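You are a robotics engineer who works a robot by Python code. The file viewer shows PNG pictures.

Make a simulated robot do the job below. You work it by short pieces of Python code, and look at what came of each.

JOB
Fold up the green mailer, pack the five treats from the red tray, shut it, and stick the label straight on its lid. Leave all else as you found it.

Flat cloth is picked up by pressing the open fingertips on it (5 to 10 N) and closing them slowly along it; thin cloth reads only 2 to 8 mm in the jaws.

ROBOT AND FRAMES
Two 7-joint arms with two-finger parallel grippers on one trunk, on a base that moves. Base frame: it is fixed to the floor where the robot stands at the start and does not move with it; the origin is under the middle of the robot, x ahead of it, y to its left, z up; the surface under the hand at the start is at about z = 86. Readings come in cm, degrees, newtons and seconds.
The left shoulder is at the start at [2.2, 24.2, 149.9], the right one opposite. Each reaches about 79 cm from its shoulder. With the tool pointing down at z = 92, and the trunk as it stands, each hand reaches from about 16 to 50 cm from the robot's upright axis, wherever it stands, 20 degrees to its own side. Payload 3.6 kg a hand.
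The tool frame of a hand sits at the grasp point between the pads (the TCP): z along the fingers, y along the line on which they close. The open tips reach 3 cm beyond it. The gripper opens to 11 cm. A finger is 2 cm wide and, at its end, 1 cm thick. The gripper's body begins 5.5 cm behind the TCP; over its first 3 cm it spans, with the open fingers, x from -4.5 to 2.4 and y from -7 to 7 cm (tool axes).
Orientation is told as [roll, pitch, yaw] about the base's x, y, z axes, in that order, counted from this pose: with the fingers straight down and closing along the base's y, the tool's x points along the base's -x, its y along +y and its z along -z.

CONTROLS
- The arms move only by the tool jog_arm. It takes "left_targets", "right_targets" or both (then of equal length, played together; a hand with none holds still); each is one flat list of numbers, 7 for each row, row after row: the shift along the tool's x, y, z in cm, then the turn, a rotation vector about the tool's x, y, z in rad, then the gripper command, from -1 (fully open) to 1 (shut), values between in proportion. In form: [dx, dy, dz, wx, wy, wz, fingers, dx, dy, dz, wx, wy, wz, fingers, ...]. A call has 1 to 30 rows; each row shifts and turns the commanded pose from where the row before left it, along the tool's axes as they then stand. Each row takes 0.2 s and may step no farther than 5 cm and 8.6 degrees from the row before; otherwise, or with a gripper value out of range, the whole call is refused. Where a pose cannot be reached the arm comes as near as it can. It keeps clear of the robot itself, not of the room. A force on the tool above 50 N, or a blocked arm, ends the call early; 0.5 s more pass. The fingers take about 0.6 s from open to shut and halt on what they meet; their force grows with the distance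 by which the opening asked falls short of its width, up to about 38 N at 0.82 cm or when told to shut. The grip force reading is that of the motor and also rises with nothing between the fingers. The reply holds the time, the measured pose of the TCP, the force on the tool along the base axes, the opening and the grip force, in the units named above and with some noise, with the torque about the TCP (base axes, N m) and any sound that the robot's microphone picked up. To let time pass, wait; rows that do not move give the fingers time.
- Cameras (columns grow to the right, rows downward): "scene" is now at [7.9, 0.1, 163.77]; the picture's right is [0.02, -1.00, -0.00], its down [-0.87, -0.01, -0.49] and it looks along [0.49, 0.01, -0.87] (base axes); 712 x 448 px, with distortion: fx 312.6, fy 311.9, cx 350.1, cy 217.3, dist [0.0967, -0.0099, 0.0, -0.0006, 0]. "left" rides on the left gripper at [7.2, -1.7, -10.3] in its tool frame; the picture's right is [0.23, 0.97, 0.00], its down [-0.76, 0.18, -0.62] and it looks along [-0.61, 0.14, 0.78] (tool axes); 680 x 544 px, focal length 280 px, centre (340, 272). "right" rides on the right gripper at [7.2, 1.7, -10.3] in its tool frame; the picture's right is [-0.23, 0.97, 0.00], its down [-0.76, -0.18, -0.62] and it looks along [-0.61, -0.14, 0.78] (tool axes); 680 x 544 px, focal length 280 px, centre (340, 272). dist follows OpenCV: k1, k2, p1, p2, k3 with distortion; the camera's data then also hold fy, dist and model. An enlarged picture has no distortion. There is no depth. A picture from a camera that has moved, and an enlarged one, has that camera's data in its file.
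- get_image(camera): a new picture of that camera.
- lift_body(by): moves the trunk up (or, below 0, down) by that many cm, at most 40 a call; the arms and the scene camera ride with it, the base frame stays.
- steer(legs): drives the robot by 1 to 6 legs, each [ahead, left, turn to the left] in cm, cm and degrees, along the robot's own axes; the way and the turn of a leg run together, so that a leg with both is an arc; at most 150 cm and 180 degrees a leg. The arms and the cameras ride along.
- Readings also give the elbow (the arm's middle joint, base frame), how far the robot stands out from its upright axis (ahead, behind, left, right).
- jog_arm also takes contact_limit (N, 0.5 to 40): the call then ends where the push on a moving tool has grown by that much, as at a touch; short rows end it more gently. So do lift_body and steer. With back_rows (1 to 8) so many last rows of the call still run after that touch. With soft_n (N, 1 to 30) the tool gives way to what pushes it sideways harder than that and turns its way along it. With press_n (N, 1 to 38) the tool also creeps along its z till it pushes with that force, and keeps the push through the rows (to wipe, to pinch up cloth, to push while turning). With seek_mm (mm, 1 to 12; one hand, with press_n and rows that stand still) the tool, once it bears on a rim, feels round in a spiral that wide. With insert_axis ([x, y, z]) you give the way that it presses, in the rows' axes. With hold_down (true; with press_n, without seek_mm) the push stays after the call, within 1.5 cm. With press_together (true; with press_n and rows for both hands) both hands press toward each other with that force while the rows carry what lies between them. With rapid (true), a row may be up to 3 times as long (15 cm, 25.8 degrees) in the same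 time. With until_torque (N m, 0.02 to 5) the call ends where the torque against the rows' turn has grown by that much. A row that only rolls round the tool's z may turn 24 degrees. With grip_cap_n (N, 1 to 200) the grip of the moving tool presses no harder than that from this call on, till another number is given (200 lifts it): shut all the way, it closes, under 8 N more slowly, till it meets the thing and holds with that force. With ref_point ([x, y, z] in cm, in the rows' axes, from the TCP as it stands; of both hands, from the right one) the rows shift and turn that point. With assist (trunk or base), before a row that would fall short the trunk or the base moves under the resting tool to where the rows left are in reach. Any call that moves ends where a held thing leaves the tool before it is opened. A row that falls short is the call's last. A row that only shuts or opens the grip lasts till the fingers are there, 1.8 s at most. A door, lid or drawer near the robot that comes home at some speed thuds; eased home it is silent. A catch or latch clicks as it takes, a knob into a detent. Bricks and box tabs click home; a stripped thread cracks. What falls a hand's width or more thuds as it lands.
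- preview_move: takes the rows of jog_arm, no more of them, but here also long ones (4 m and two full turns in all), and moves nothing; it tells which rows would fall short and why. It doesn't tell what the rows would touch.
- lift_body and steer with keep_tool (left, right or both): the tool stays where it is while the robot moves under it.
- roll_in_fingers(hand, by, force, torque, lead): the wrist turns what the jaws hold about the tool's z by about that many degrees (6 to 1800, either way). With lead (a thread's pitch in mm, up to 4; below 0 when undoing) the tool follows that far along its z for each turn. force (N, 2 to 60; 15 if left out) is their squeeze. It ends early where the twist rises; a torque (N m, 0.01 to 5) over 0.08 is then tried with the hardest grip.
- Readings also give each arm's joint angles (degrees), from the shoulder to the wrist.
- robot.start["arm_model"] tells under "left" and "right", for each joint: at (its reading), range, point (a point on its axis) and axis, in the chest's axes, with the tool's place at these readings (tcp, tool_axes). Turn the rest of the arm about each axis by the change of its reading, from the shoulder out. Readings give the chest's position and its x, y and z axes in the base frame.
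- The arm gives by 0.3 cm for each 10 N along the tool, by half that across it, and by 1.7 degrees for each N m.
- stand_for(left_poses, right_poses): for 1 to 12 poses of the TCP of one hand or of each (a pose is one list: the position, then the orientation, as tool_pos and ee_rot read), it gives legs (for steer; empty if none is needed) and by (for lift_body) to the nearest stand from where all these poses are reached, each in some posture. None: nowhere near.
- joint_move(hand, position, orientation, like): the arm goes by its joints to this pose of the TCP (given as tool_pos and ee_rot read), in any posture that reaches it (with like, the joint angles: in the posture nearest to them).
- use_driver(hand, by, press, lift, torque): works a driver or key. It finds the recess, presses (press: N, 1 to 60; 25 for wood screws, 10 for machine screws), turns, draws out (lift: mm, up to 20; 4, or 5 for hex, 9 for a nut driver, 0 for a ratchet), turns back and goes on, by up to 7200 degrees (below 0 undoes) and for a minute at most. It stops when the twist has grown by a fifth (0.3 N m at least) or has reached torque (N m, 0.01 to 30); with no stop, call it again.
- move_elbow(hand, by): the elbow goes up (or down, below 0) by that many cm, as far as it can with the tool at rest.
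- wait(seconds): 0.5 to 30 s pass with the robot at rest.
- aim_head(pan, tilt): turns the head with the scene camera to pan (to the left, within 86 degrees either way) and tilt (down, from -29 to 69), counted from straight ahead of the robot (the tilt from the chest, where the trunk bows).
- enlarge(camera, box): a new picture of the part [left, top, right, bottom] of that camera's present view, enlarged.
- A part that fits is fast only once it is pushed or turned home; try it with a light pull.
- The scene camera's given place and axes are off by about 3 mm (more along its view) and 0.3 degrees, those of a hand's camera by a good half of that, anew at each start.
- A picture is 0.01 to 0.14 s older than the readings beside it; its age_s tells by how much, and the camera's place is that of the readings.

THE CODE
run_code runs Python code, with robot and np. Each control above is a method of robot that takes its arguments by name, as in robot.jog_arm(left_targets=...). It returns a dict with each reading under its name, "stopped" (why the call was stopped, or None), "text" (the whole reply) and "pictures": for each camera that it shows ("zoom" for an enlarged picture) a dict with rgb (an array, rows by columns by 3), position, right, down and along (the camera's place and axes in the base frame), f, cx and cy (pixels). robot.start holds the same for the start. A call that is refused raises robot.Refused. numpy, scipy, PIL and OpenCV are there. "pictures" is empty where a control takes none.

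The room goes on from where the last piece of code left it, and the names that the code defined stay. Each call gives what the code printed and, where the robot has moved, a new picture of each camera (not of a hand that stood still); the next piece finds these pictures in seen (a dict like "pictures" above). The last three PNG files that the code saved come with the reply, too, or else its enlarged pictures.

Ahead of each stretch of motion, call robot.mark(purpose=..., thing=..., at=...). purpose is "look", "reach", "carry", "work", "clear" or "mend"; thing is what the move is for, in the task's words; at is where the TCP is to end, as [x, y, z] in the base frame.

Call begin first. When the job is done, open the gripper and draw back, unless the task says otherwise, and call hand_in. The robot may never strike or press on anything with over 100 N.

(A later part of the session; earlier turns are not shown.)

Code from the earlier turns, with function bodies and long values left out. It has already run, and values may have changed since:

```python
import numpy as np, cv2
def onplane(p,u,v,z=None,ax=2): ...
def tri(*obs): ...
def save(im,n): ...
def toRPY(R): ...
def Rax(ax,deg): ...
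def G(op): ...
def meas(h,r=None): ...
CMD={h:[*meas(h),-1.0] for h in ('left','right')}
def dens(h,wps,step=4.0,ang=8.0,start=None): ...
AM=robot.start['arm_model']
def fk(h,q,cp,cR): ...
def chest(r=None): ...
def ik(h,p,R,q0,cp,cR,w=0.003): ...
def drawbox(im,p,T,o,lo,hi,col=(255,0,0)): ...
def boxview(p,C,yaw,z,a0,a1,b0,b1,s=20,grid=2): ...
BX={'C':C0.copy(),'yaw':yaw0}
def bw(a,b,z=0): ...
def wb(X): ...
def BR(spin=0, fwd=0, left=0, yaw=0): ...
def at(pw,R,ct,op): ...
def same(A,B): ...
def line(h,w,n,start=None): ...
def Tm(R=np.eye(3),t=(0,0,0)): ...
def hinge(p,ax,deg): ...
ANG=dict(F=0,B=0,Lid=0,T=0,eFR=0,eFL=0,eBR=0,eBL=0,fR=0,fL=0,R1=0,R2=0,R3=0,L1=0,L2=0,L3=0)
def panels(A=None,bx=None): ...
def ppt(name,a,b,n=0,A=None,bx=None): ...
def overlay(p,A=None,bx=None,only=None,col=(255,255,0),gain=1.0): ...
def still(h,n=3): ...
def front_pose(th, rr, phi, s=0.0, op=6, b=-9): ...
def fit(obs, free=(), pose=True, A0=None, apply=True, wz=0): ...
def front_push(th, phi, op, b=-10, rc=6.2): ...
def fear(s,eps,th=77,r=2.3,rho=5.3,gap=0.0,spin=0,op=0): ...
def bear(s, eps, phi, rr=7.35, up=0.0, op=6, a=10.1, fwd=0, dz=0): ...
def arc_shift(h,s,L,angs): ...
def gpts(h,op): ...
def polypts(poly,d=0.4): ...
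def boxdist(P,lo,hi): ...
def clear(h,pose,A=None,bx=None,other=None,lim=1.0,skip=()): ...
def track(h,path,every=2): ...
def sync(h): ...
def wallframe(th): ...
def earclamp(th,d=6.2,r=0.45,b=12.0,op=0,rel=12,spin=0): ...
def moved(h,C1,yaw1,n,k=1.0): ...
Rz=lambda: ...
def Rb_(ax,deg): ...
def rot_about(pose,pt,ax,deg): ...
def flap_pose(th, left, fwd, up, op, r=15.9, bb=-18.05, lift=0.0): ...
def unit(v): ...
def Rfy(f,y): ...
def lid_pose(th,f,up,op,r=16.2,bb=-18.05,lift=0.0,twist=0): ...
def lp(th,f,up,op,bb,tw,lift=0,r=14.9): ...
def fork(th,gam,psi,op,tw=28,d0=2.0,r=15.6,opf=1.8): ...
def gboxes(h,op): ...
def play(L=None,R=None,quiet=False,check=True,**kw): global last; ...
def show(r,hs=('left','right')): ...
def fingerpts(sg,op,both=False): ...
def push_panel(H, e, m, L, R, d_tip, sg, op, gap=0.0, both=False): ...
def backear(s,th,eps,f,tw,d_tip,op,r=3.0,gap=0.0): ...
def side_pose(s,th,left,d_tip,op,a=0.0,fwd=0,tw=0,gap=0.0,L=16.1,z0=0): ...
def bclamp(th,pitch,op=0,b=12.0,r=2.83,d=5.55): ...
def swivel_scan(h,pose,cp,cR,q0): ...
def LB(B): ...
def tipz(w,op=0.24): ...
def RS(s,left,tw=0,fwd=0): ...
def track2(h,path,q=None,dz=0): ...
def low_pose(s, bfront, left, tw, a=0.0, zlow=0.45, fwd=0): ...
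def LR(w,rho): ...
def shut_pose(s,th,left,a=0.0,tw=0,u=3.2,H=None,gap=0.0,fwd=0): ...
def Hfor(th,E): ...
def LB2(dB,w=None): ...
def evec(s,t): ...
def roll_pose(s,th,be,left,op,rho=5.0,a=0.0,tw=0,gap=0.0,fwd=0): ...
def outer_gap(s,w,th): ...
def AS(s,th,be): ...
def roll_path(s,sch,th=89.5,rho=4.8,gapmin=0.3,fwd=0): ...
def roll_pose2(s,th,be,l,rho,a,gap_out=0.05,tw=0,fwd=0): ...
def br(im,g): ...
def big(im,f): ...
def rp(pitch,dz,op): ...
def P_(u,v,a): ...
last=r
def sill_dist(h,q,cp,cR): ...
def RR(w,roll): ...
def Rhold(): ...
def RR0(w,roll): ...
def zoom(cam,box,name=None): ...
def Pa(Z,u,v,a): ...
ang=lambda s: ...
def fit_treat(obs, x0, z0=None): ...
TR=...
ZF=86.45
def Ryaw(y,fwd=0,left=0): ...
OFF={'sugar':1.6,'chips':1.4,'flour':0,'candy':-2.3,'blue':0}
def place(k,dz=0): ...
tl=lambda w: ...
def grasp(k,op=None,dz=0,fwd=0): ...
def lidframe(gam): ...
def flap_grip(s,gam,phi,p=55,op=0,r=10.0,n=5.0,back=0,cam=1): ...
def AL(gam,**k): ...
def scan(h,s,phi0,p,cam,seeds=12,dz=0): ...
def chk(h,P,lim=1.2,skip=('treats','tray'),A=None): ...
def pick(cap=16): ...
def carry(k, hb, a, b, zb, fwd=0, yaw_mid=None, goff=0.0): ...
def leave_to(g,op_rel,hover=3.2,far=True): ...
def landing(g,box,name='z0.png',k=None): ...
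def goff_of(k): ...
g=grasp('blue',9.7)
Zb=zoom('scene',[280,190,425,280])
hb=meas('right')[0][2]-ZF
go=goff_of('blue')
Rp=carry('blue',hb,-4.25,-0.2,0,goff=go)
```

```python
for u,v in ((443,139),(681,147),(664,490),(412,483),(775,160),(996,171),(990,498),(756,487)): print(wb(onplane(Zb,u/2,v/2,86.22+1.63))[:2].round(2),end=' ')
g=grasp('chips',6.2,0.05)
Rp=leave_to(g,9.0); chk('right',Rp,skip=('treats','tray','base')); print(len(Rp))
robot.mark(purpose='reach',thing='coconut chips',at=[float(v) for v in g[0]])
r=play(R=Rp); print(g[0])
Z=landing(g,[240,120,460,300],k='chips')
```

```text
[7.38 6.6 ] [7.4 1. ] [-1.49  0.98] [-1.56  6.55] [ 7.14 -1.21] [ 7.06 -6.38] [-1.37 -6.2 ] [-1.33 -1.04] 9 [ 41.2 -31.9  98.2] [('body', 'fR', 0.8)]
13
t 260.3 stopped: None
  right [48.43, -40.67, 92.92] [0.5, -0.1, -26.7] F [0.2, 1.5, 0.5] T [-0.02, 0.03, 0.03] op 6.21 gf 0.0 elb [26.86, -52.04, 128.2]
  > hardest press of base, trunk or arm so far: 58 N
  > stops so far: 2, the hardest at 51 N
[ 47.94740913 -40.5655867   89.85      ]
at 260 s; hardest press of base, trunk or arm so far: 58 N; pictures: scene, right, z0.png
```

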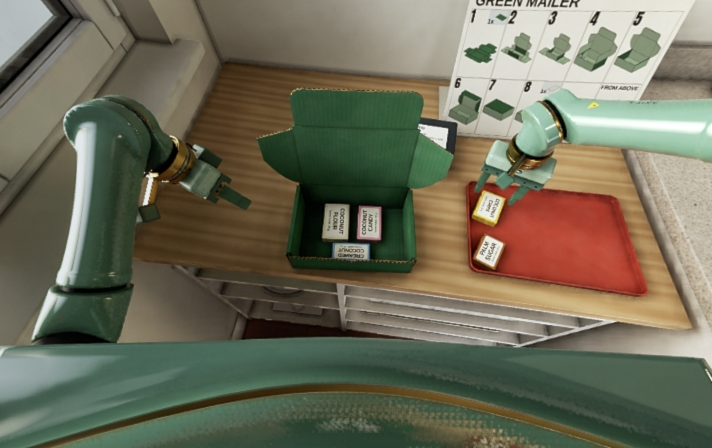

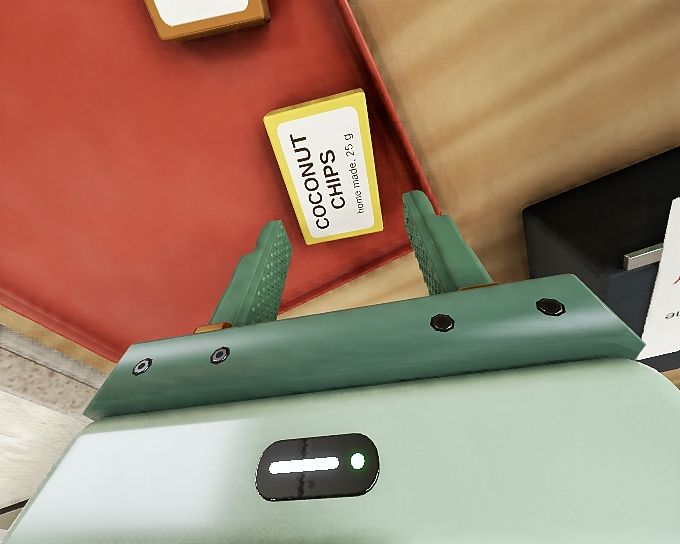

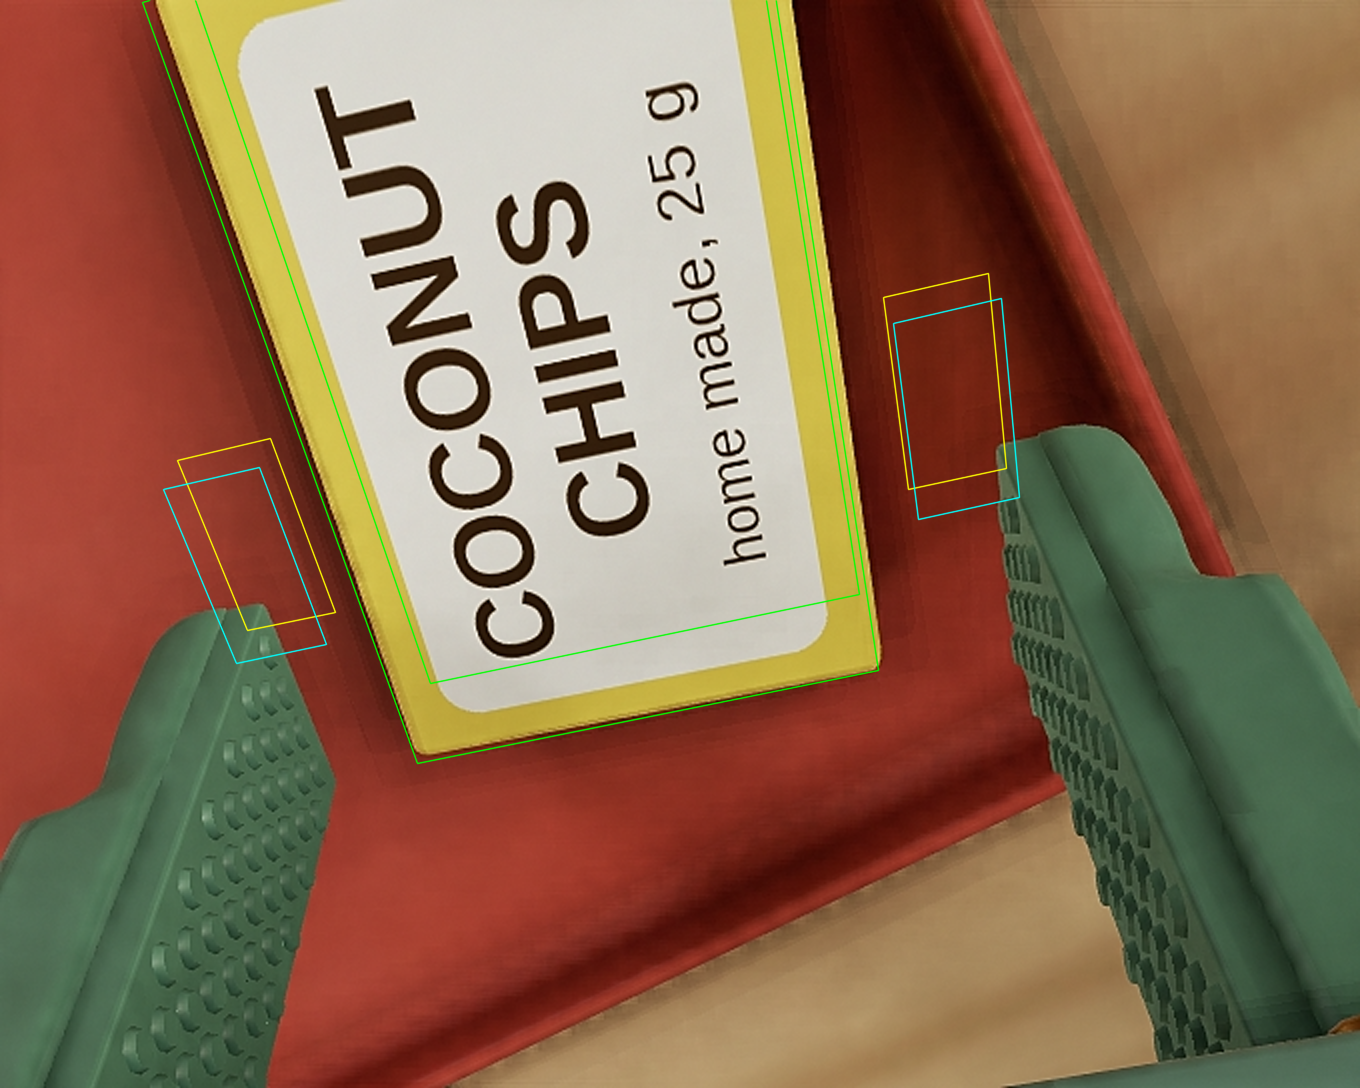

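```python
OFF['chips']=1.0; g=grasp('chips',6.2,0.0)
sync('right'); CMD['right'][2]=G(6.2)
r=play(R=dens('right',[(g[0]+[0,0,1.9],g[1],g[2]),(g[0],g[1],g[2],1.0)]),quiet=True)
r=pick(16)
hb=meas('right')[0][2]-ZF; go=goff_of('chips'); print(hb,go)
def carry2(hb,a,b,zb,goff):
    p,R,_=CMD['right']; y0=toRPY(R)[2]; e=(bw(a+goff,b,zb+hb+0.06),BR(),1.0); zt=94.2+hb+1.8; xm=39.0
    wps=[(p+[0,0,3.0],R,1.0,3.0),(np.array([(p[0]+2*xm)/3,p[1]+3.0,zt-1.8]),Ryaw(y0*0.6),1.0),(np.array([xm,-30,zt]),Ryaw(y0*0.2+BX['yaw']),1.0),(np.array([xm,-18.5,zt]),e[1],1.0),(e[0]+[-0.5,-0.3,zt-e[0][2]-2.0],e[1],1.0),(e[0]+[0,0,1.4],e[1],1.0,3.5),(e[0],e[1],1.0,0.7)]
    return dens('right',wps,step=4.6)
Rp=carry2(hb,2.0,3.78,1.63,go)
chk('right',[(p,R,G(5)) for p,R,g in Rp],skip=('treats','tray','base')); print(len(Rp))
robot.mark(purpose='carry',thing='coconut chips',at=[float(v) for v in Rp[-1][0]])
r=play(R=Rp); print(Rp[-1][0])
```

```text
t 263.1 stopped: None
  right [47.49, -40.41, 89.83] [-0.3, 0.3, -27.3] F [-0.1, 0.2, 1.8] T [-0.01, -0.01, -0.05] op 4.86 gf 14.0 elb [26.71, -50.98, 125.95]
  > hardest press of base, trunk or arm so far: 58 N
  > stops so far: 2, the hardest at 51 N
3.3799999999999955 0.9218105939837908
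12 [42.5 -5.3 92.7] [('lump', 'Lid', 1.2)]
13 [42.5 -5.3 92. ] [('lump', 'Lid', 1.1)]
14 [42.5 -5.3 91.3] [('lump', 'Lid', 1.1)]
15
t 266.3 stopped: None
  right [42.36, -5.18, 91.41] [0.1, -0.1, -1.8] F [-1.3, -2.1, 3.7] T [-0.18, 0.11, 0.03] op 4.85 gf 13.9 elb [31.58, -28.3, 123.82]
  > hardest press of base, trunk or arm so far: 58 N
  > stops so far: 2, the hardest at 51 N
[42.4937196 -5.2961936 91.29     ]
at 266 s; hardest press of base, trunk or arm so far: 58 N; pictures: scene, right
```

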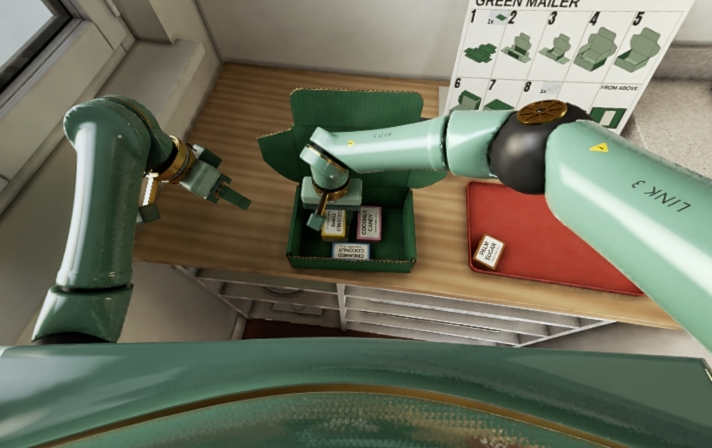

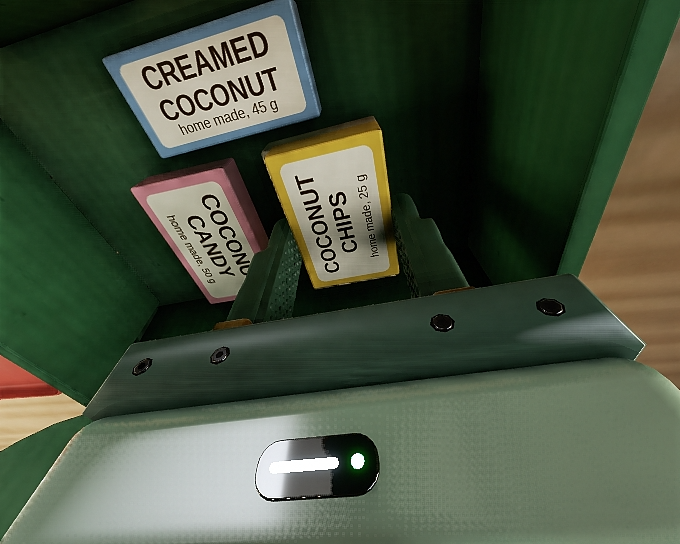

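```python
OFF['sugar']=1.7; g=grasp('sugar',5.6,0.0)
Rp=leave_to(g,6.2); chk('right',Rp,skip=('treats','tray','base')); print(len(Rp))
robot.mark(purpose='reach',thing='palm sugar',at=[float(v) for v in g[0]])
r=play(R=Rp); print(g[0])
Z=landing(g,[240,100,460,280],k='sugar')
```

```text
0 [42.4 -5.1 91.3] [('lump', 'Lid', 1.2)]
13
t 270.6 stopped: None
  right [37.3, -38.88, 92.9] [0.0, -0.2, -30.8] F [-1.0, -0.3, 0.1] T [-0.03, -0.01, 0.0] op 5.55 gf 0.1 elb [22.34, -56.75, 129.37]
  > hardest press of base, trunk or arm so far: 58 N
  > stops so far: 2, the hardest at 51 N
[ 37.20411924 -38.63064592  89.8       ]
at 271 s; hardest press of base, trunk or arm so far: 58 N; pictures: scene, right, z0.png
```

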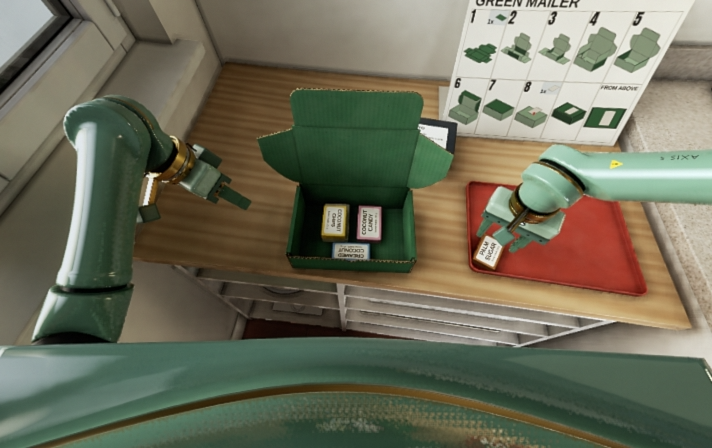

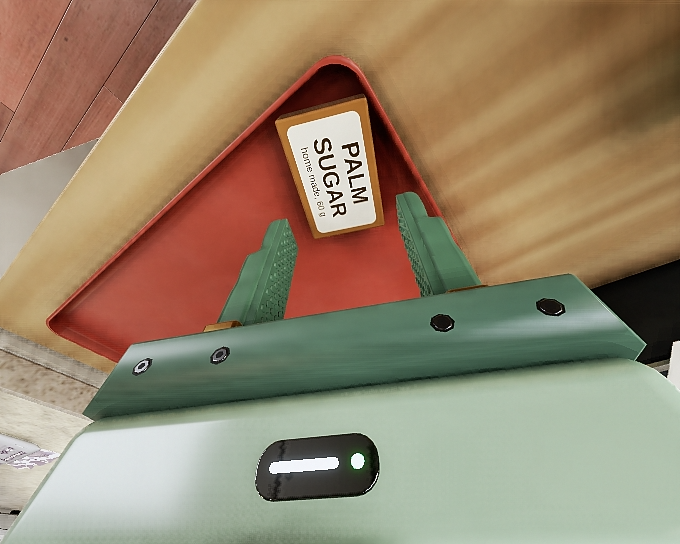

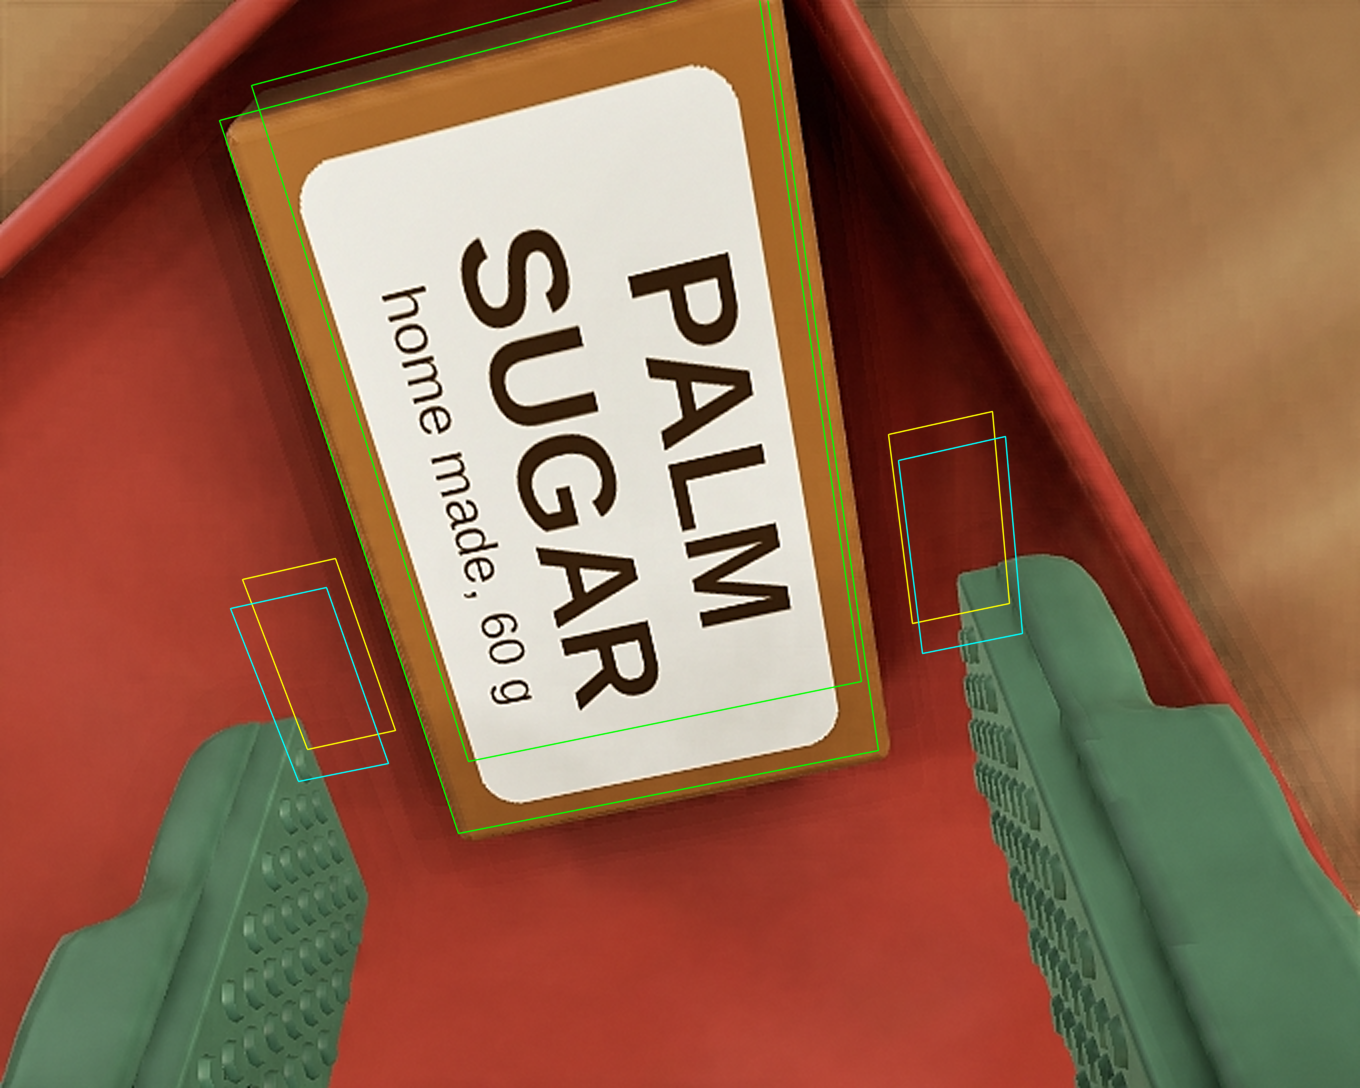

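```python
g=(g[0]+Rax([0,0,1],-31)@np.array([-0.1,0.05,0]),g[1],g[2])
sync('right'); CMD['right'][2]=G(5.6)
r=play(R=dens('right',[(g[0]+[0,0,1.9],g[1],g[2]),(g[0],g[1],g[2],1.0)]),quiet=True)
r=pick(20)
hb=meas('right')[0][2]-ZF; go=goff_of('sugar'); print(hb,go)
Rp=carry2(hb,1.45,-3.72,1.68,go)
chk('right',[(p,R,G(4.5)) for p,R,g in Rp],lim=0.9,skip=('treats','tray','base')); print(len(Rp))
robot.mark(purpose='carry',thing='palm sugar',at=[float(v) for v in Rp[-1][0]])
r=play(R=Rp); print(Rp[-1][0])
```

```text
t 272.4 stopped: None
  right [37.18, -38.4, 90.45] [0.8, -0.2, -31.1] F [-0.5, -0.1, 16.1] T [0.42, -0.1, 0.24] op 4.82 gf 17.8 elb [23.03, -56.0, 127.68]
  > hardest press of base, trunk or arm so far: 58 N
  > stops so far: 2, the hardest at 51 N
4.0 1.559888448122058
14
t 276.0 stopped: None
  right [42.41, -12.65, 92.06] [-0.5, 0.5, -1.6] F [-2.3, -1.3, 8.3] T [0.14, -0.03, 0.03] op 4.55 gf 18.3 elb [32.33, -35.32, 125.62]
  > hardest press of base, trunk or arm so far: 58 N
  > stops so far: 2, the hardest at 51 N
[ 42.37647579 -12.79579437  91.96      ]
at 276 s; hardest press of base, trunk or arm so far: 58 N; pictures: scene, right
```

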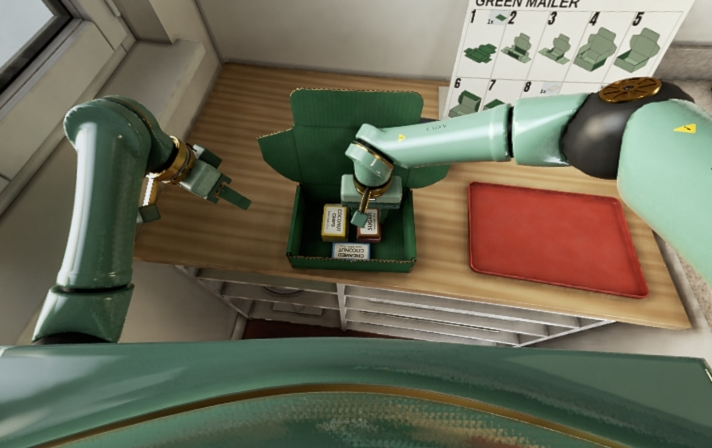

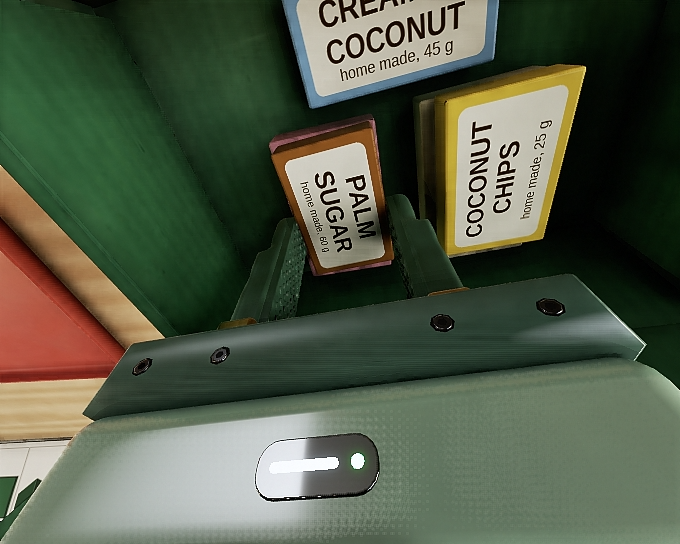

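```python
def tuck_pose(gam,tau,L,op,rho=4.8,b=-2.5,gap=0.0):
    H,rh,nh=lidframe(gam); K=H+15.35*rh+np.array([0,b,0]); t=np.radians(tau); l=np.radians(L)
    e=rh*np.cos(t)+nh*np.sin(t); m=-rh*np.sin(t)+nh*np.cos(t); z=-(rh*np.cos(l)-nh*np.sin(l)); x=np.array([0,-1.,0])
    return push_panel(K,e,m,7.1,Rz()@np.c_[x,np.cross(z,x),z],rho,1,op,gap)
def lid_gap(w,gam):
    H,rh,nh=lidframe(gam); Q=np.array([wb(q) for q in fingerpts(-1,(1-w[2])*5.5)[::3]@w[1].T+w[0]])-H; k=Q@rh<15.4
    return (float(-(Q[k]@nh).max()-0.12) if k.any() else 9.0), float((Q@rh).min())
def tuck_pose2(gam,tau,L,rho=4.8,b=-2.5,g=0.0):
    op=6.0
    for _ in range(4): w=tuck_pose(gam,tau,L,op,rho,b); op-=(lid_gap(w,gam)[0]-g)/np.cos(np.radians(L))
    return tuck_pose(gam,tau,L,op,rho,b)
tk=[tuck_pose(45,t,45,7.5,5.3) for t in (0,25,50)]+[tuck_pose2(45,t,L) for t,L in ((80,40),(106,36))]+[tuck_pose2(g,106,L) for g,L in ((56,35),(68,35))]
print([round((1-w[2])*5.5,1) for w in tk])
def margins(h,pth,q0,dx,dz):
    cp,cR=chest(); cp=cp+[dx,0,dz]; lo,hi=np.array(AM[h]['range']).T; q=np.array(q0,float); Q=[];E=[];EL=[]
    for w in pth:
        q,e,ea=ik(h,w[0],w[1],q,cp,cR); Q.append(q);E.append(e+ea/10);EL.append(fk(h,q,cp,cR)[2][3])
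    Q=np.array(Q); M=np.minimum(Q-lo,hi-Q); return Q,max(E),M.min(0),np.array(EL)
fl=lambda s,p:[flap_grip(s,g,f,p,0,9.2,5.3,cam=-1) for g,f in [(-4,f) for f in np.linspace(0 if s>0 else 25,93,5)]+[(g,92) for g in (10,22,34,45)]]
for dx,dz in ((0,0),(0,8),(-8,0),(-8,6)):
    print('dx,dz',dx,dz)
    Q,e,m,EL=margins('left',fl(1,40),[48,25,-30,75,118,-115,-25],dx,dz); print('  L',round(e,1),m.round(0),Q[0].round(0),Q[-1].round(0),EL[[0,4,-1]].round(0).tolist())
    for p in (20,40):
        Q,e,m,EL=margins('right',fl(-1,p),[55,45,-60,100,100,-70,0],dx,dz); print('  R',p,round(e,1),m.round(0),Q[0].round(0),Q[-1].round(0),EL[[0,4,-1]].round(0).tolist())
    Q,e,m,EL=margins('right',tk,[50,20,-70,100,60,-130,0],dx,dz); print('  Rtuck',round(e,1),m.round(0),Q[0].round(0),Q[-1].round(0),EL[[0,-1]].round(0).tolist())
    Q,e,m,EL=margins('right',tk,[80,20,-120,100,-130,80,-60],dx,dz); print('  Rtuck same branch',round(e,1),m.round(0),Q[0].round(0),Q[-1].round(0))
```

```text
[7.5, 7.5, 7.5, 6.3, 5.9, 5.8, 5.8]
dx,dz 0 0
  L 0.0 [65. 24. 85. 17. 48. 43. 51.] [  41.   28.  -28.   77.  116. -113.  -29.] [ -0.  27. -62. 104. -59. -74. 121.] [[23.0, 28.0, 116.0], [10.0, 14.0, 105.0], [3.0, 27.0, 107.0]]
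  R 20 0.0 [102.  53.  37.  17.  62.  43.  21.] [ 62.  44. -70. 101. 102. -88.  15.] [  46.   30. -110.  118.   12. -121.  151.] [[24.0, -53.0, 124.0], [28.0, -47.0, 125.0], [22.0, -46.0, 115.0]]
  R 40 0.0 [89. 45. 54. 17. 66. 36. 31.] [ 47.  52. -60. 105.  98. -64.  -5.] [  23.   29.  -93.  103.  -31. -107.  141.] [[19.0, -57.0, 122.0], [18.0, -43.0, 110.0], [13.0, -46.0, 109.0]]
  Rtuck 0.0 [ 96.  40.  51.  28.  46.  39. 122.] [  74.   17.  -78.  105.  118. -125.   40.] [  52.   17.  -96.  116.   57. -121.   50.] [[32.0, -40.0, 127.0], [26.0, -40.0, 116.0]]
  Rtuck same branch 2.9 [41.  5.  0. 28. 11. 95.  0.] [ 129.   -3. -140.  116.  -90.   36. -172.] [ 106.  -18. -147.  116. -153.   69. -131.]
dx,dz 0 8
  L 0.0 [52. 17. 99. 29. 57. 59. 37.] [  38.   23.  -28.   65.  107. -105.  -45.] [ -8.  15. -48.  83. -86. -59. 135.] [[22.0, 26.0, 122.0], [4.0, 11.0, 113.0], [-1.0, 21.0, 113.0]]
  R 20 0.0 [97. 51. 48. 29. 72. 56. 30.] [ 53.  41. -70.  93.  92. -80.   6.] [  31.   28.  -99.  100.   -9. -101.  142.] [[23.0, -52.0, 128.0], [24.0, -46.0, 125.0], [16.0, -45.0, 118.0]]
  R 40 0.0 [73. 38. 73. 28. 71. 59. 30.] [ 40.  48. -61.  95.  93. -56. -16.] [  7.  21. -74.  82. -57. -85. 142.] [[18.0, -55.0, 127.0], [11.0, -40.0, 114.0], [6.0, -42.0, 114.0]]
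  Rtuck 0.0 [104.  38.  56.  40.  61.  36. 137.] [  57.   15.  -72.  100.  103. -128.   34.] [  38.   17.  -91.  103.   36. -105.   35.] [[28.0, -39.0, 127.0], [21.0, -40.0, 119.0]]
  Rtuck same branch 1.9 [51. 11.  0. 36.  0. 88.  0.] [ 119.   -9. -147.  108.  -90.   30. -172.] [  86.  -12. -147.  103. -164.   76. -143.]
dx,dz -8 0
  L 0.0 [74. 26. 89. 31. 53. 51. 54.] [  59.   17.  -30.   41.  111. -112.  -46.] [  8.  22. -58.  95. -56. -65. 118.] [[22.0, 23.0, 121.0], [9.0, 15.0, 108.0], [-0.0, 25.0, 106.0]]
  R 20 0.0 [100.  49.  46.  31.  59.  61.  34.] [ 66.  33. -69.  77. 105. -90.   2.] [  48.   30. -101.  108.    8. -102.  138.] [[20.0, -48.0, 125.0], [22.0, -44.0, 125.0], [15.0, -46.0, 116.0]]
  R 40 0.0 [94. 44. 61. 31. 59. 51. 36.] [ 54.  41. -58.  84. 105. -70. -15.] [ 28.  26. -86.  95. -31. -94. 136.] [[15.0, -52.0, 121.0], [15.0, -42.0, 114.0], [8.0, -44.0, 110.0]]
  Rtuck 0.0 [100.  34.  64.  41.  50.  33. 143.] [  70.   11.  -69.   85.  114. -131.   26.] [  49.   17.  -83.  103.   51. -109.   29.] [[24.0, -36.0, 125.0], [18.0, -39.0, 115.0]]
  Rtuck same branch 4.7 [ 42.  12.   0.  37.  17. 105.   0.] [ 128.   -6. -146.  107.  -90.   29. -172.] [ 104.  -11. -147.  103. -147.   59. -143.]
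dx,dz -8 6
  L 0.0 [69. 25. 93. 18. 57. 63. 42.] [  63.   11.  -34.   20.  107. -101.  -66.] [  6.  16. -54.  80. -71. -59. 130.] [[23.0, 20.0, 129.0], [6.0, 15.0, 113.0], [-1.0, 22.0, 111.0]]
  R 20 0.0 [104.  46.  52.  39.  65.  65.  38.] [ 60.  30. -68.  71.  99. -84.  -5.] [ 38.  27. -95.  95.  -5. -91. 134.] [[19.0, -47.0, 128.0], [20.0, -43.0, 126.0], [12.0, -45.0, 118.0]]
  R 40 0.0 [84. 39. 72. 39. 62. 62. 34.] [ 49.  37. -58.  76. 102. -65. -24.] [ 18.  20. -75.  79. -49. -80. 138.] [[15.0, -50.0, 125.0], [11.0, -40.0, 116.0], [4.0, -41.0, 113.0]]
  Rtuck 0.0 [107.  31.  67.  50.  63.  33. 151.] [  59.    8.  -63.   82.  101. -131.   20.] [ 41.  15. -80.  94.  38. -98.  20.] [[22.0, -35.0, 126.0], [14.0, -38.0, 118.0]]
  Rtuck same branch 4.0 [ 52.  14.   0.  43.  10. 102.   0.] [ 118.   -6. -147.  101.  -95.   31. -172.] [  92.   -9. -147.   94. -154.   62. -147.]
at 276 s; hardest press of base, trunk or arm so far: 58 N; pictures: none, as the robot has not moved
```

```python
cp,cR=chest(); cp8=cp+[-0.8,0,8]
def jsim(h,qa,qb,cp,cR,n=21):
    P=[fk(h,qa+(qb-qa)*s,cp,cR) for s in np.linspace(0,1,n)]
    return P
gR=flap_grip(-1,-4,25,30,3.0,9.2,5.3,6,cam=-1); print(gR[0].round(1),toRPY(gR[1]).round(0))
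for st in ((37,-36,111),(36,-42,111),(34,-46,112)):
  for ex in ((0,-6,0),(-4,-12,1)):
    qa,e,_=ik('right',np.array(st,float),Ryaw(15),last['right_joint angles'],cp8,cR)
    qb,e2,_=ik('right',gR[0]+ex,gR[1],[48,45,-66,94,93,-68,-5],cp8,cR)
    P=jsim('right',qa,qb,cp8,cR); T=np.array([p[0] for p in P])
    bad=[c for p in P for c in clear('right',(p[0],p[1],G(3)),lim=4,skip=('treats',))]
    print(st,ex,qa.round(0),qb.round(0),'tcp range',T.min(0).round(0),T.max(0).round(0),bad[:3])
```

```text
[ 44.3 -29.2 111.1] [  4. -28.  61.]
(37, -36, 111) (0, -6, 0) [  96.   54. -122.  114. -121.   74. -154.] [ 49.  58. -62.  98. 105. -71. -12.] tcp range [ 36. -36. 111.] [ 55. -19. 125.] []
(37, -36, 111) (-4, -12, 1) [  96.   54. -122.  114. -121.   74. -154.] [ 45.  70. -60. 104. 111. -68. -21.] tcp range [ 35. -41. 111.] [ 53. -22. 124.] []
(36, -42, 111) (0, -6, 0) [  96.   64. -121.  114. -122.   75. -164.] [ 49.  58. -62.  98. 105. -71. -12.] tcp range [ 36. -42. 111.] [ 55. -25. 125.] []
(36, -42, 111) (-4, -12, 1) [  96.   64. -121.  114. -122.   75. -164.] [ 45.  70. -60. 104. 111. -68. -21.] tcp range [ 36. -42. 111.] [ 53. -27. 124.] []
(34, -46, 112) (0, -6, 0) [  97.   73. -121.  116. -123.   78. -172.] [ 49.  58. -62.  98. 105. -71. -12.] tcp range [ 34. -46. 111.] [ 55. -28. 125.] []
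(34, -46, 112) (-4, -12, 1) [  97.   73. -121.  116. -123.   78. -172.] [ 45.  70. -60. 104. 111. -68. -21.] tcp range [ 34. -46. 112.] [ 52. -30. 125.] []
at 276 s; hardest press of base, trunk or arm so far: 58 N; pictures: none, as the robot has not moved
```

```python
sync('right'); p,R=meas('right'); CMD['right'][2]=1.0
Rp=dens('right',[(p,R,G(5.7)),(p+[-0.3,0,3.5],R,G(5.7)),(np.array([40.3,-15,99.0]),R,G(5)),(np.array([38,-27,101.5]),Ryaw(0),G(3.5)),(np.array([36.5,-42,103]),Ryaw(5),G(3))],step=4.8)
chk('right',Rp,lim=0.9,skip=('treats','tray','base'))
robot.mark(purpose='clear',thing='palm sugar',at=[float(v) for v in Rp[-1][0]])
r=play(R=Rp,grip_cap_n=200)
robot.mark(purpose='reach',thing='mailer lid flaps',at=[float(v) for v in gR[0]])
r=robot.lift_body(by=8); last=r; show(r); print(r['chest position'],r['right_joint angles'],r['left_joint angles'])
```

```text
t 278.6 stopped: None
  right [36.27, -41.97, 102.8] [-0.2, 0.1, 4.9] F [1.1, -0.4, 0.2] T [-0.03, 0.04, -0.02] op 3.02 gf 0.0 elb [18.76, -60.09, 136.01]
  > hardest press of base, trunk or arm so far: 58 N
  > stops so far: 2, the hardest at 51 N
t 280.1 stopped: None
  left [40.24, 13.32, 109.4] [-16.8, -17.7, -30.6] F [-0.7, 0.1, -0.3] T [-0.01, 0.01, -0.04] op 2.96 gf 0.0 elb [14.72, 37.55, 125.74]
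  right [36.39, -42.11, 110.79] [-0.2, 0.0, 4.9] F [-0.2, 0.1, 0.3] T [0.02, 0.01, -0.02] op 3.02 gf 0.0 elb [16.95, -60.56, 141.0]
  > hardest press of base, trunk or arm so far: 58 N
  > stops so far: 2, the hardest at 51 N
[0.24, -9.06, 143.82] [83.3, 65.9, -107.7, 112.9, -126.5, 81.7, -158.4] [29.4, 48.8, -40.9, 107.2, 95.8, -90.8, 32.5]
at 280 s; hardest press of base, trunk or arm so far: 58 N; pictures: scene, right, left
```

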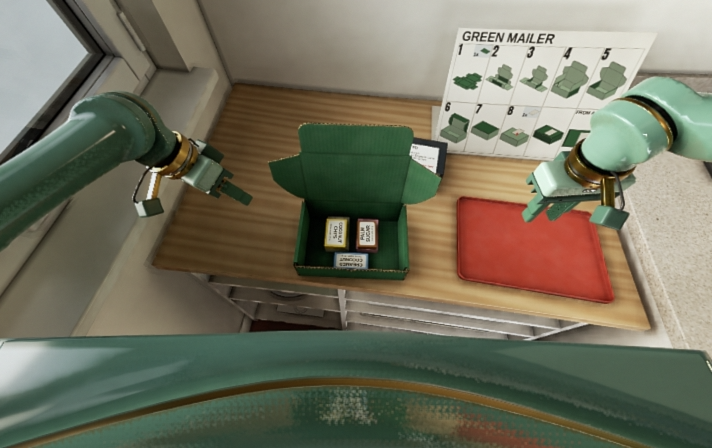

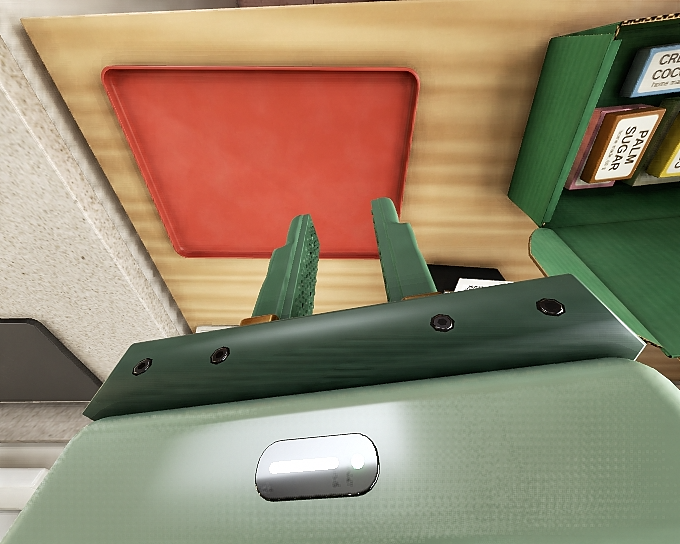

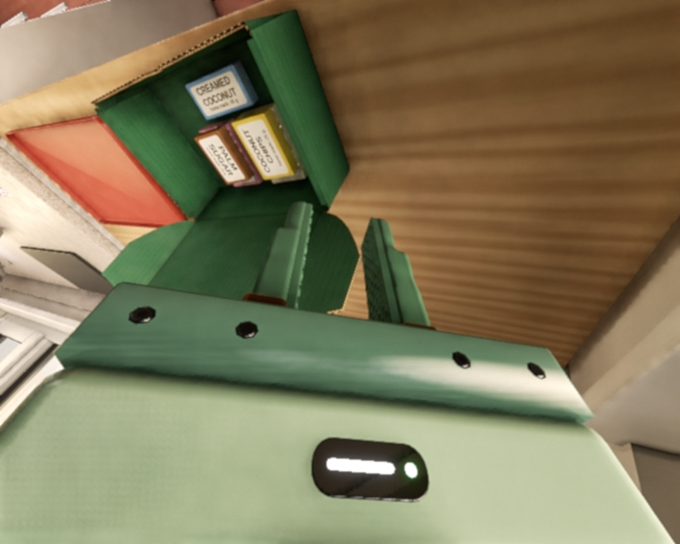

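```python
Z1=zoom('scene',[255,110,455,290]); im=overlay(Z1,gain=2.2,only=('B','Lid','T','fR','fL','F','R1','L1')); save(big((0.3*im+0.7*br(Z1['rgb'],2.2)).astype(np.uint8),2),'z0.png')
Lc=seen['left']; Rc=seen['right']; S=seen['scene']
ZL=zoom('left',[90,150,390,340]); im=overlay(ZL,gain=2.2,only=('B','Lid','T','fR','fL')); save(big((0.3*im+0.7*br(ZL['rgb'],2.2)).astype(np.uint8),1.6),'z1.png')
Z2=zoom('scene',[0,0,260,300]); save(big(Z2['rgb'],1.5),'z2.png')
```

```text
at 280 s; hardest press of base, trunk or arm so far: 58 N; pictures: z0.png, z1.png, z2.png
```

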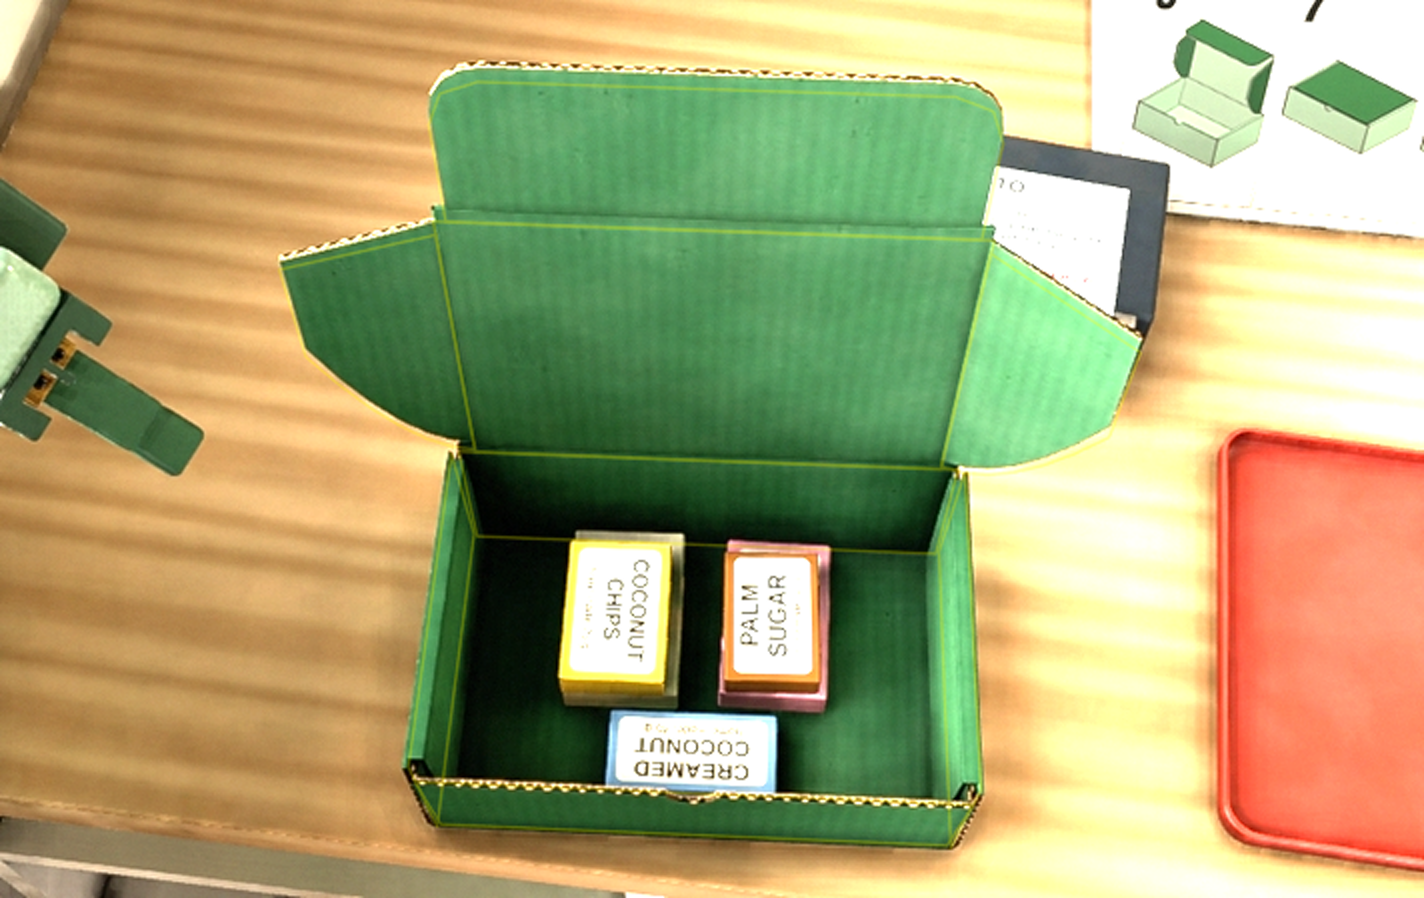

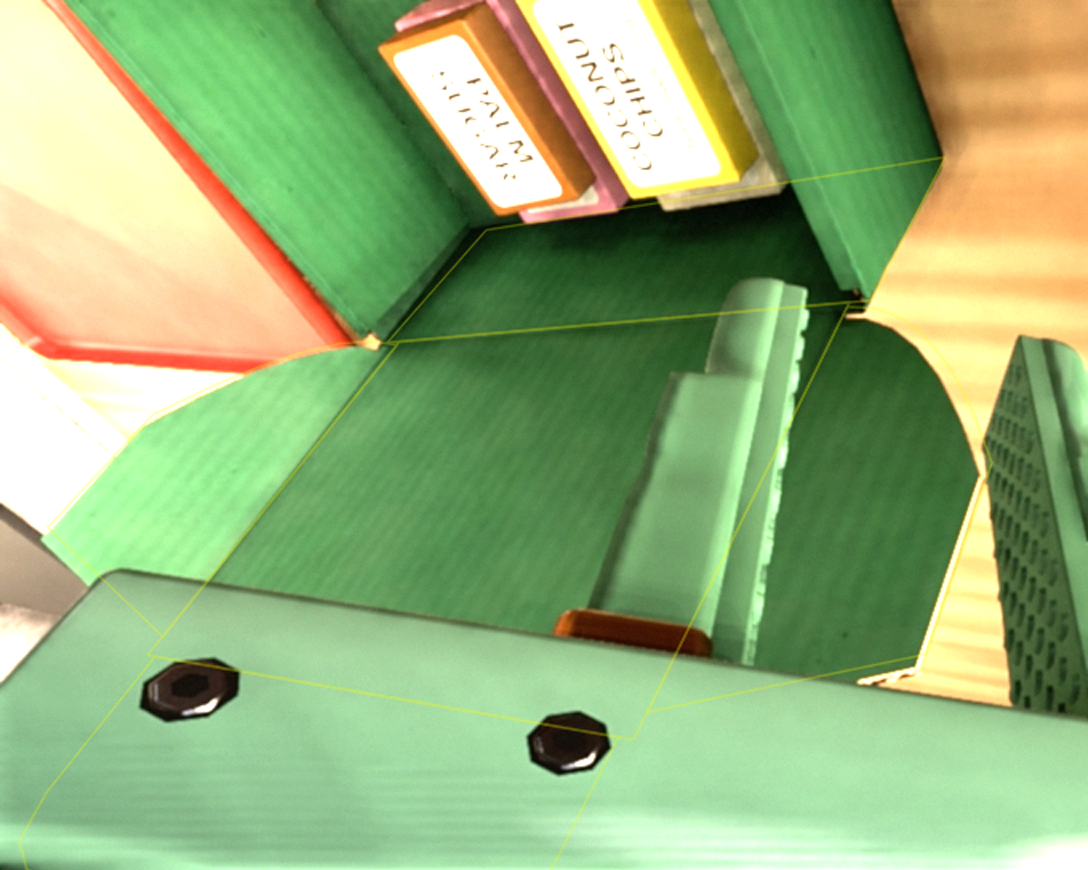

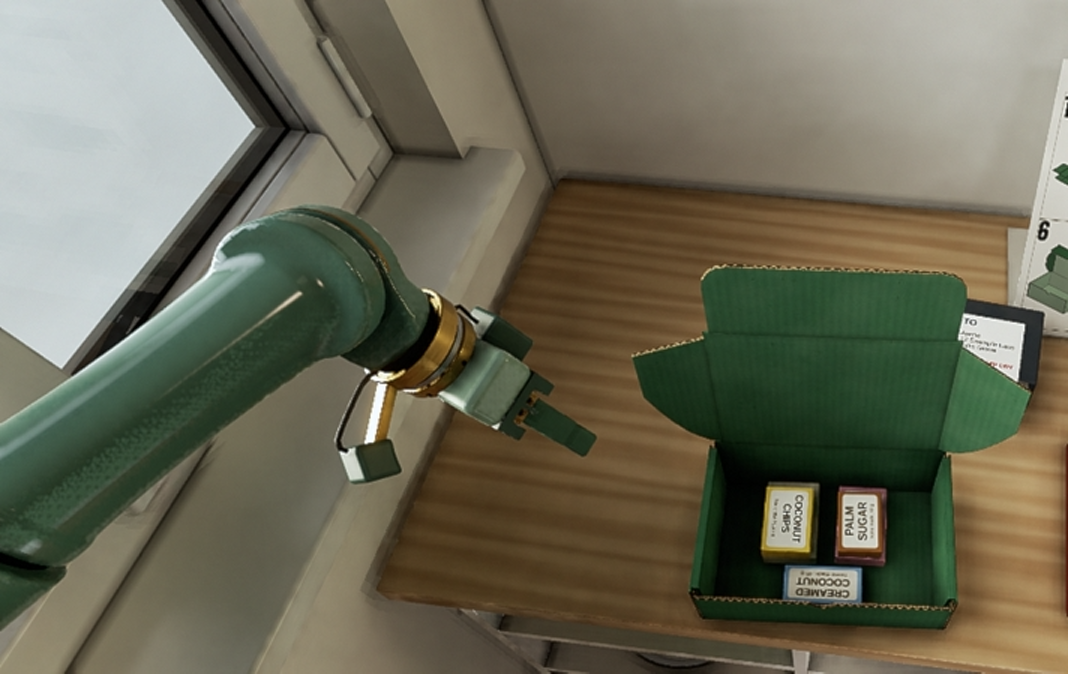

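```python
print('window foot',[onplane(Z2,u/1.5,v/1.5,101.2).round(1) for u,v in ((392,155),(150,520),(70,672))])
pts={'fL tip':tri((Z1,140,130),(ZL,918/1.6,668/1.6)),'fL low':tri((Z1,153,174),(ZL,980/1.6,475/1.6)),'fR tip':tri((Z1,570,169),(ZL,42/1.6,540/1.6)),'fR low':tri((Z1,556,213),(ZL,140/1.6,428/1.6))}
for k,(X,e) in pts.items(): print(k,wb(X).round(2),e)
obs=[(Z1,140,130,'fL',27.9,18),(Z1,153,174,'fL',22.3,18),(Z1,570,169,'fR',27.9,-18),(Z1,556,213,'fR',22.3,-18),(Z1,216,103,'Lid',31,11.15),(Z1,497,113,'Lid',31,-11.15),(Z1,207,388,'F',-15.5,11.95),(Z1,487,403,'F',-15.5,-11.95),(Z1,216,413,'base',-8.05,12.05),(Z1,478,424,'base',-8.05,-12.05),(Z1,229,221,'B',15.65,11.95),(Z1,480,233,'B',15.65,-11.95),
(ZL,918/1.6,668/1.6,'fL',27.9,18),(ZL,980/1.6,475/1.6,'fL',22.3,18),(ZL,42/1.6,540/1.6,'fR',27.9,-18),(ZL,140/1.6,428/1.6,'fR',22.3,-18),(ZL,942/1.6,157/1.6,'base',7.95,12.3),(ZL,380/1.6,342/1.6,'B',15.65,-11.95)]
fit(obs,free=('F','B','Lid','fR','fL'))
```

```text
window foot [array([ 83.5,  43.3, 101.2]), array([ 34.9,  49.6, 101.2]), array([ 21.7,  49.7, 101.2])]
fL tip [ 9.32 17.88 20.18] [0.03, 0.03]
fL low [ 8.73 17.84 14.78] [0.05, 0.05]
fR tip [  6.47 -17.23  20.62] [0.06, 0.06]
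fR low [  5.89 -17.33  15.23] [0.0, 0.0]
C [39.45 -9.1  86.22] yaw -1.93 {'F': np.float64(85.5), 'B': np.float64(86.3), 'Lid': np.float64(-3.4), 'fR': np.float64(25.7), 'fL': np.float64(2.2)} res [0.19 0.22 0.14 0.2  0.3  0.1  0.1  0.08 0.3  0.32 0.3  0.1  0.19 0.25
 0.41 0.54 0.34 0.2 ]
at 280 s; hardest press of base, trunk or arm so far: 58 N; pictures: none, as the robot has not moved
```

```python
HL=np.array([8.2,0,7.85])
def lidframe(gam):
    g=np.radians(gam); return HL.copy(),np.array([-np.sin(g),0,np.cos(g)]),np.array([-np.cos(g),0,-np.sin(g)])
ANG.update(B=88,Lid=-4.3)
FL=lambda gam,phi,op=0,back=0: flap_grip(1,gam,phi,40,op,9.3,5.2,back,cam=-1)
FR=lambda gam,phi,op=0,back=0: flap_grip(-1,gam,phi,30,op,9.6,5.2,back,cam=-1)
cp,cR=chest(); gR=FR(-6.3,25.7,3.0,6)
tgt=gR[0]+np.array([-3,-10,1])
qa=np.array(last['right_joint angles']); qb,e2,_=ik('right',tgt,gR[1],[45,60,-66,98,100,-68,-15],cp,cR)
P=jsim('right',qa,qb,cp,cR); T=np.array([p[0] for p in P]); print(qb.round(0),e2,T.min(0).round(0),T.max(0).round(0),[c for p in P for c in clear('right',(p[0],p[1],G(3)),lim=4,skip=('treats',))][:3])
robot.mark(purpose='reach',thing='mailer right lid flap',at=[float(v) for v in tgt])
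r=robot.joint_move(hand='right',position=[float(v) for v in tgt],orientation=[float(v) for v in toRPY(gR[1])],like=[float(v) for v in qb]); last=r; show(r); print(r['right_joint angles'])
sync('right'); sync('left'); CMD['right'][2]=G(3); CMD['left'][2]=G(3)
```

```text
[ 48.  67. -63. 103. 112. -72. -14.] 0.0002968593867003417 [ 36. -42. 111.] [ 54. -27. 125.] []
t 285.1 stopped: None
  left [40.24, 13.32, 109.45] [-16.8, -17.7, -30.6] F [0.2, 0.9, -0.4] T [0.01, -0.04, 0.01] op 2.96 gf 0.0 elb [14.55, 37.25, 125.35]
  right [41.63, -39.13, 112.82] [6.4, -27.3, 59.4] F [0.2, 0.0, -0.2] T [0.03, 0.01, 0.01] op 3.02 gf 0.0 elb [13.5, -60.87, 134.95]
  > hardest press of base, trunk or arm so far: 58 N
  > stops so far: 2, the hardest at 51 N
[48.9, 66.8, -63.0, 102.5, 112.2, -71.6, -14.5]
at 285 s; hardest press of base, trunk or arm so far: 58 N; pictures: scene, right
```

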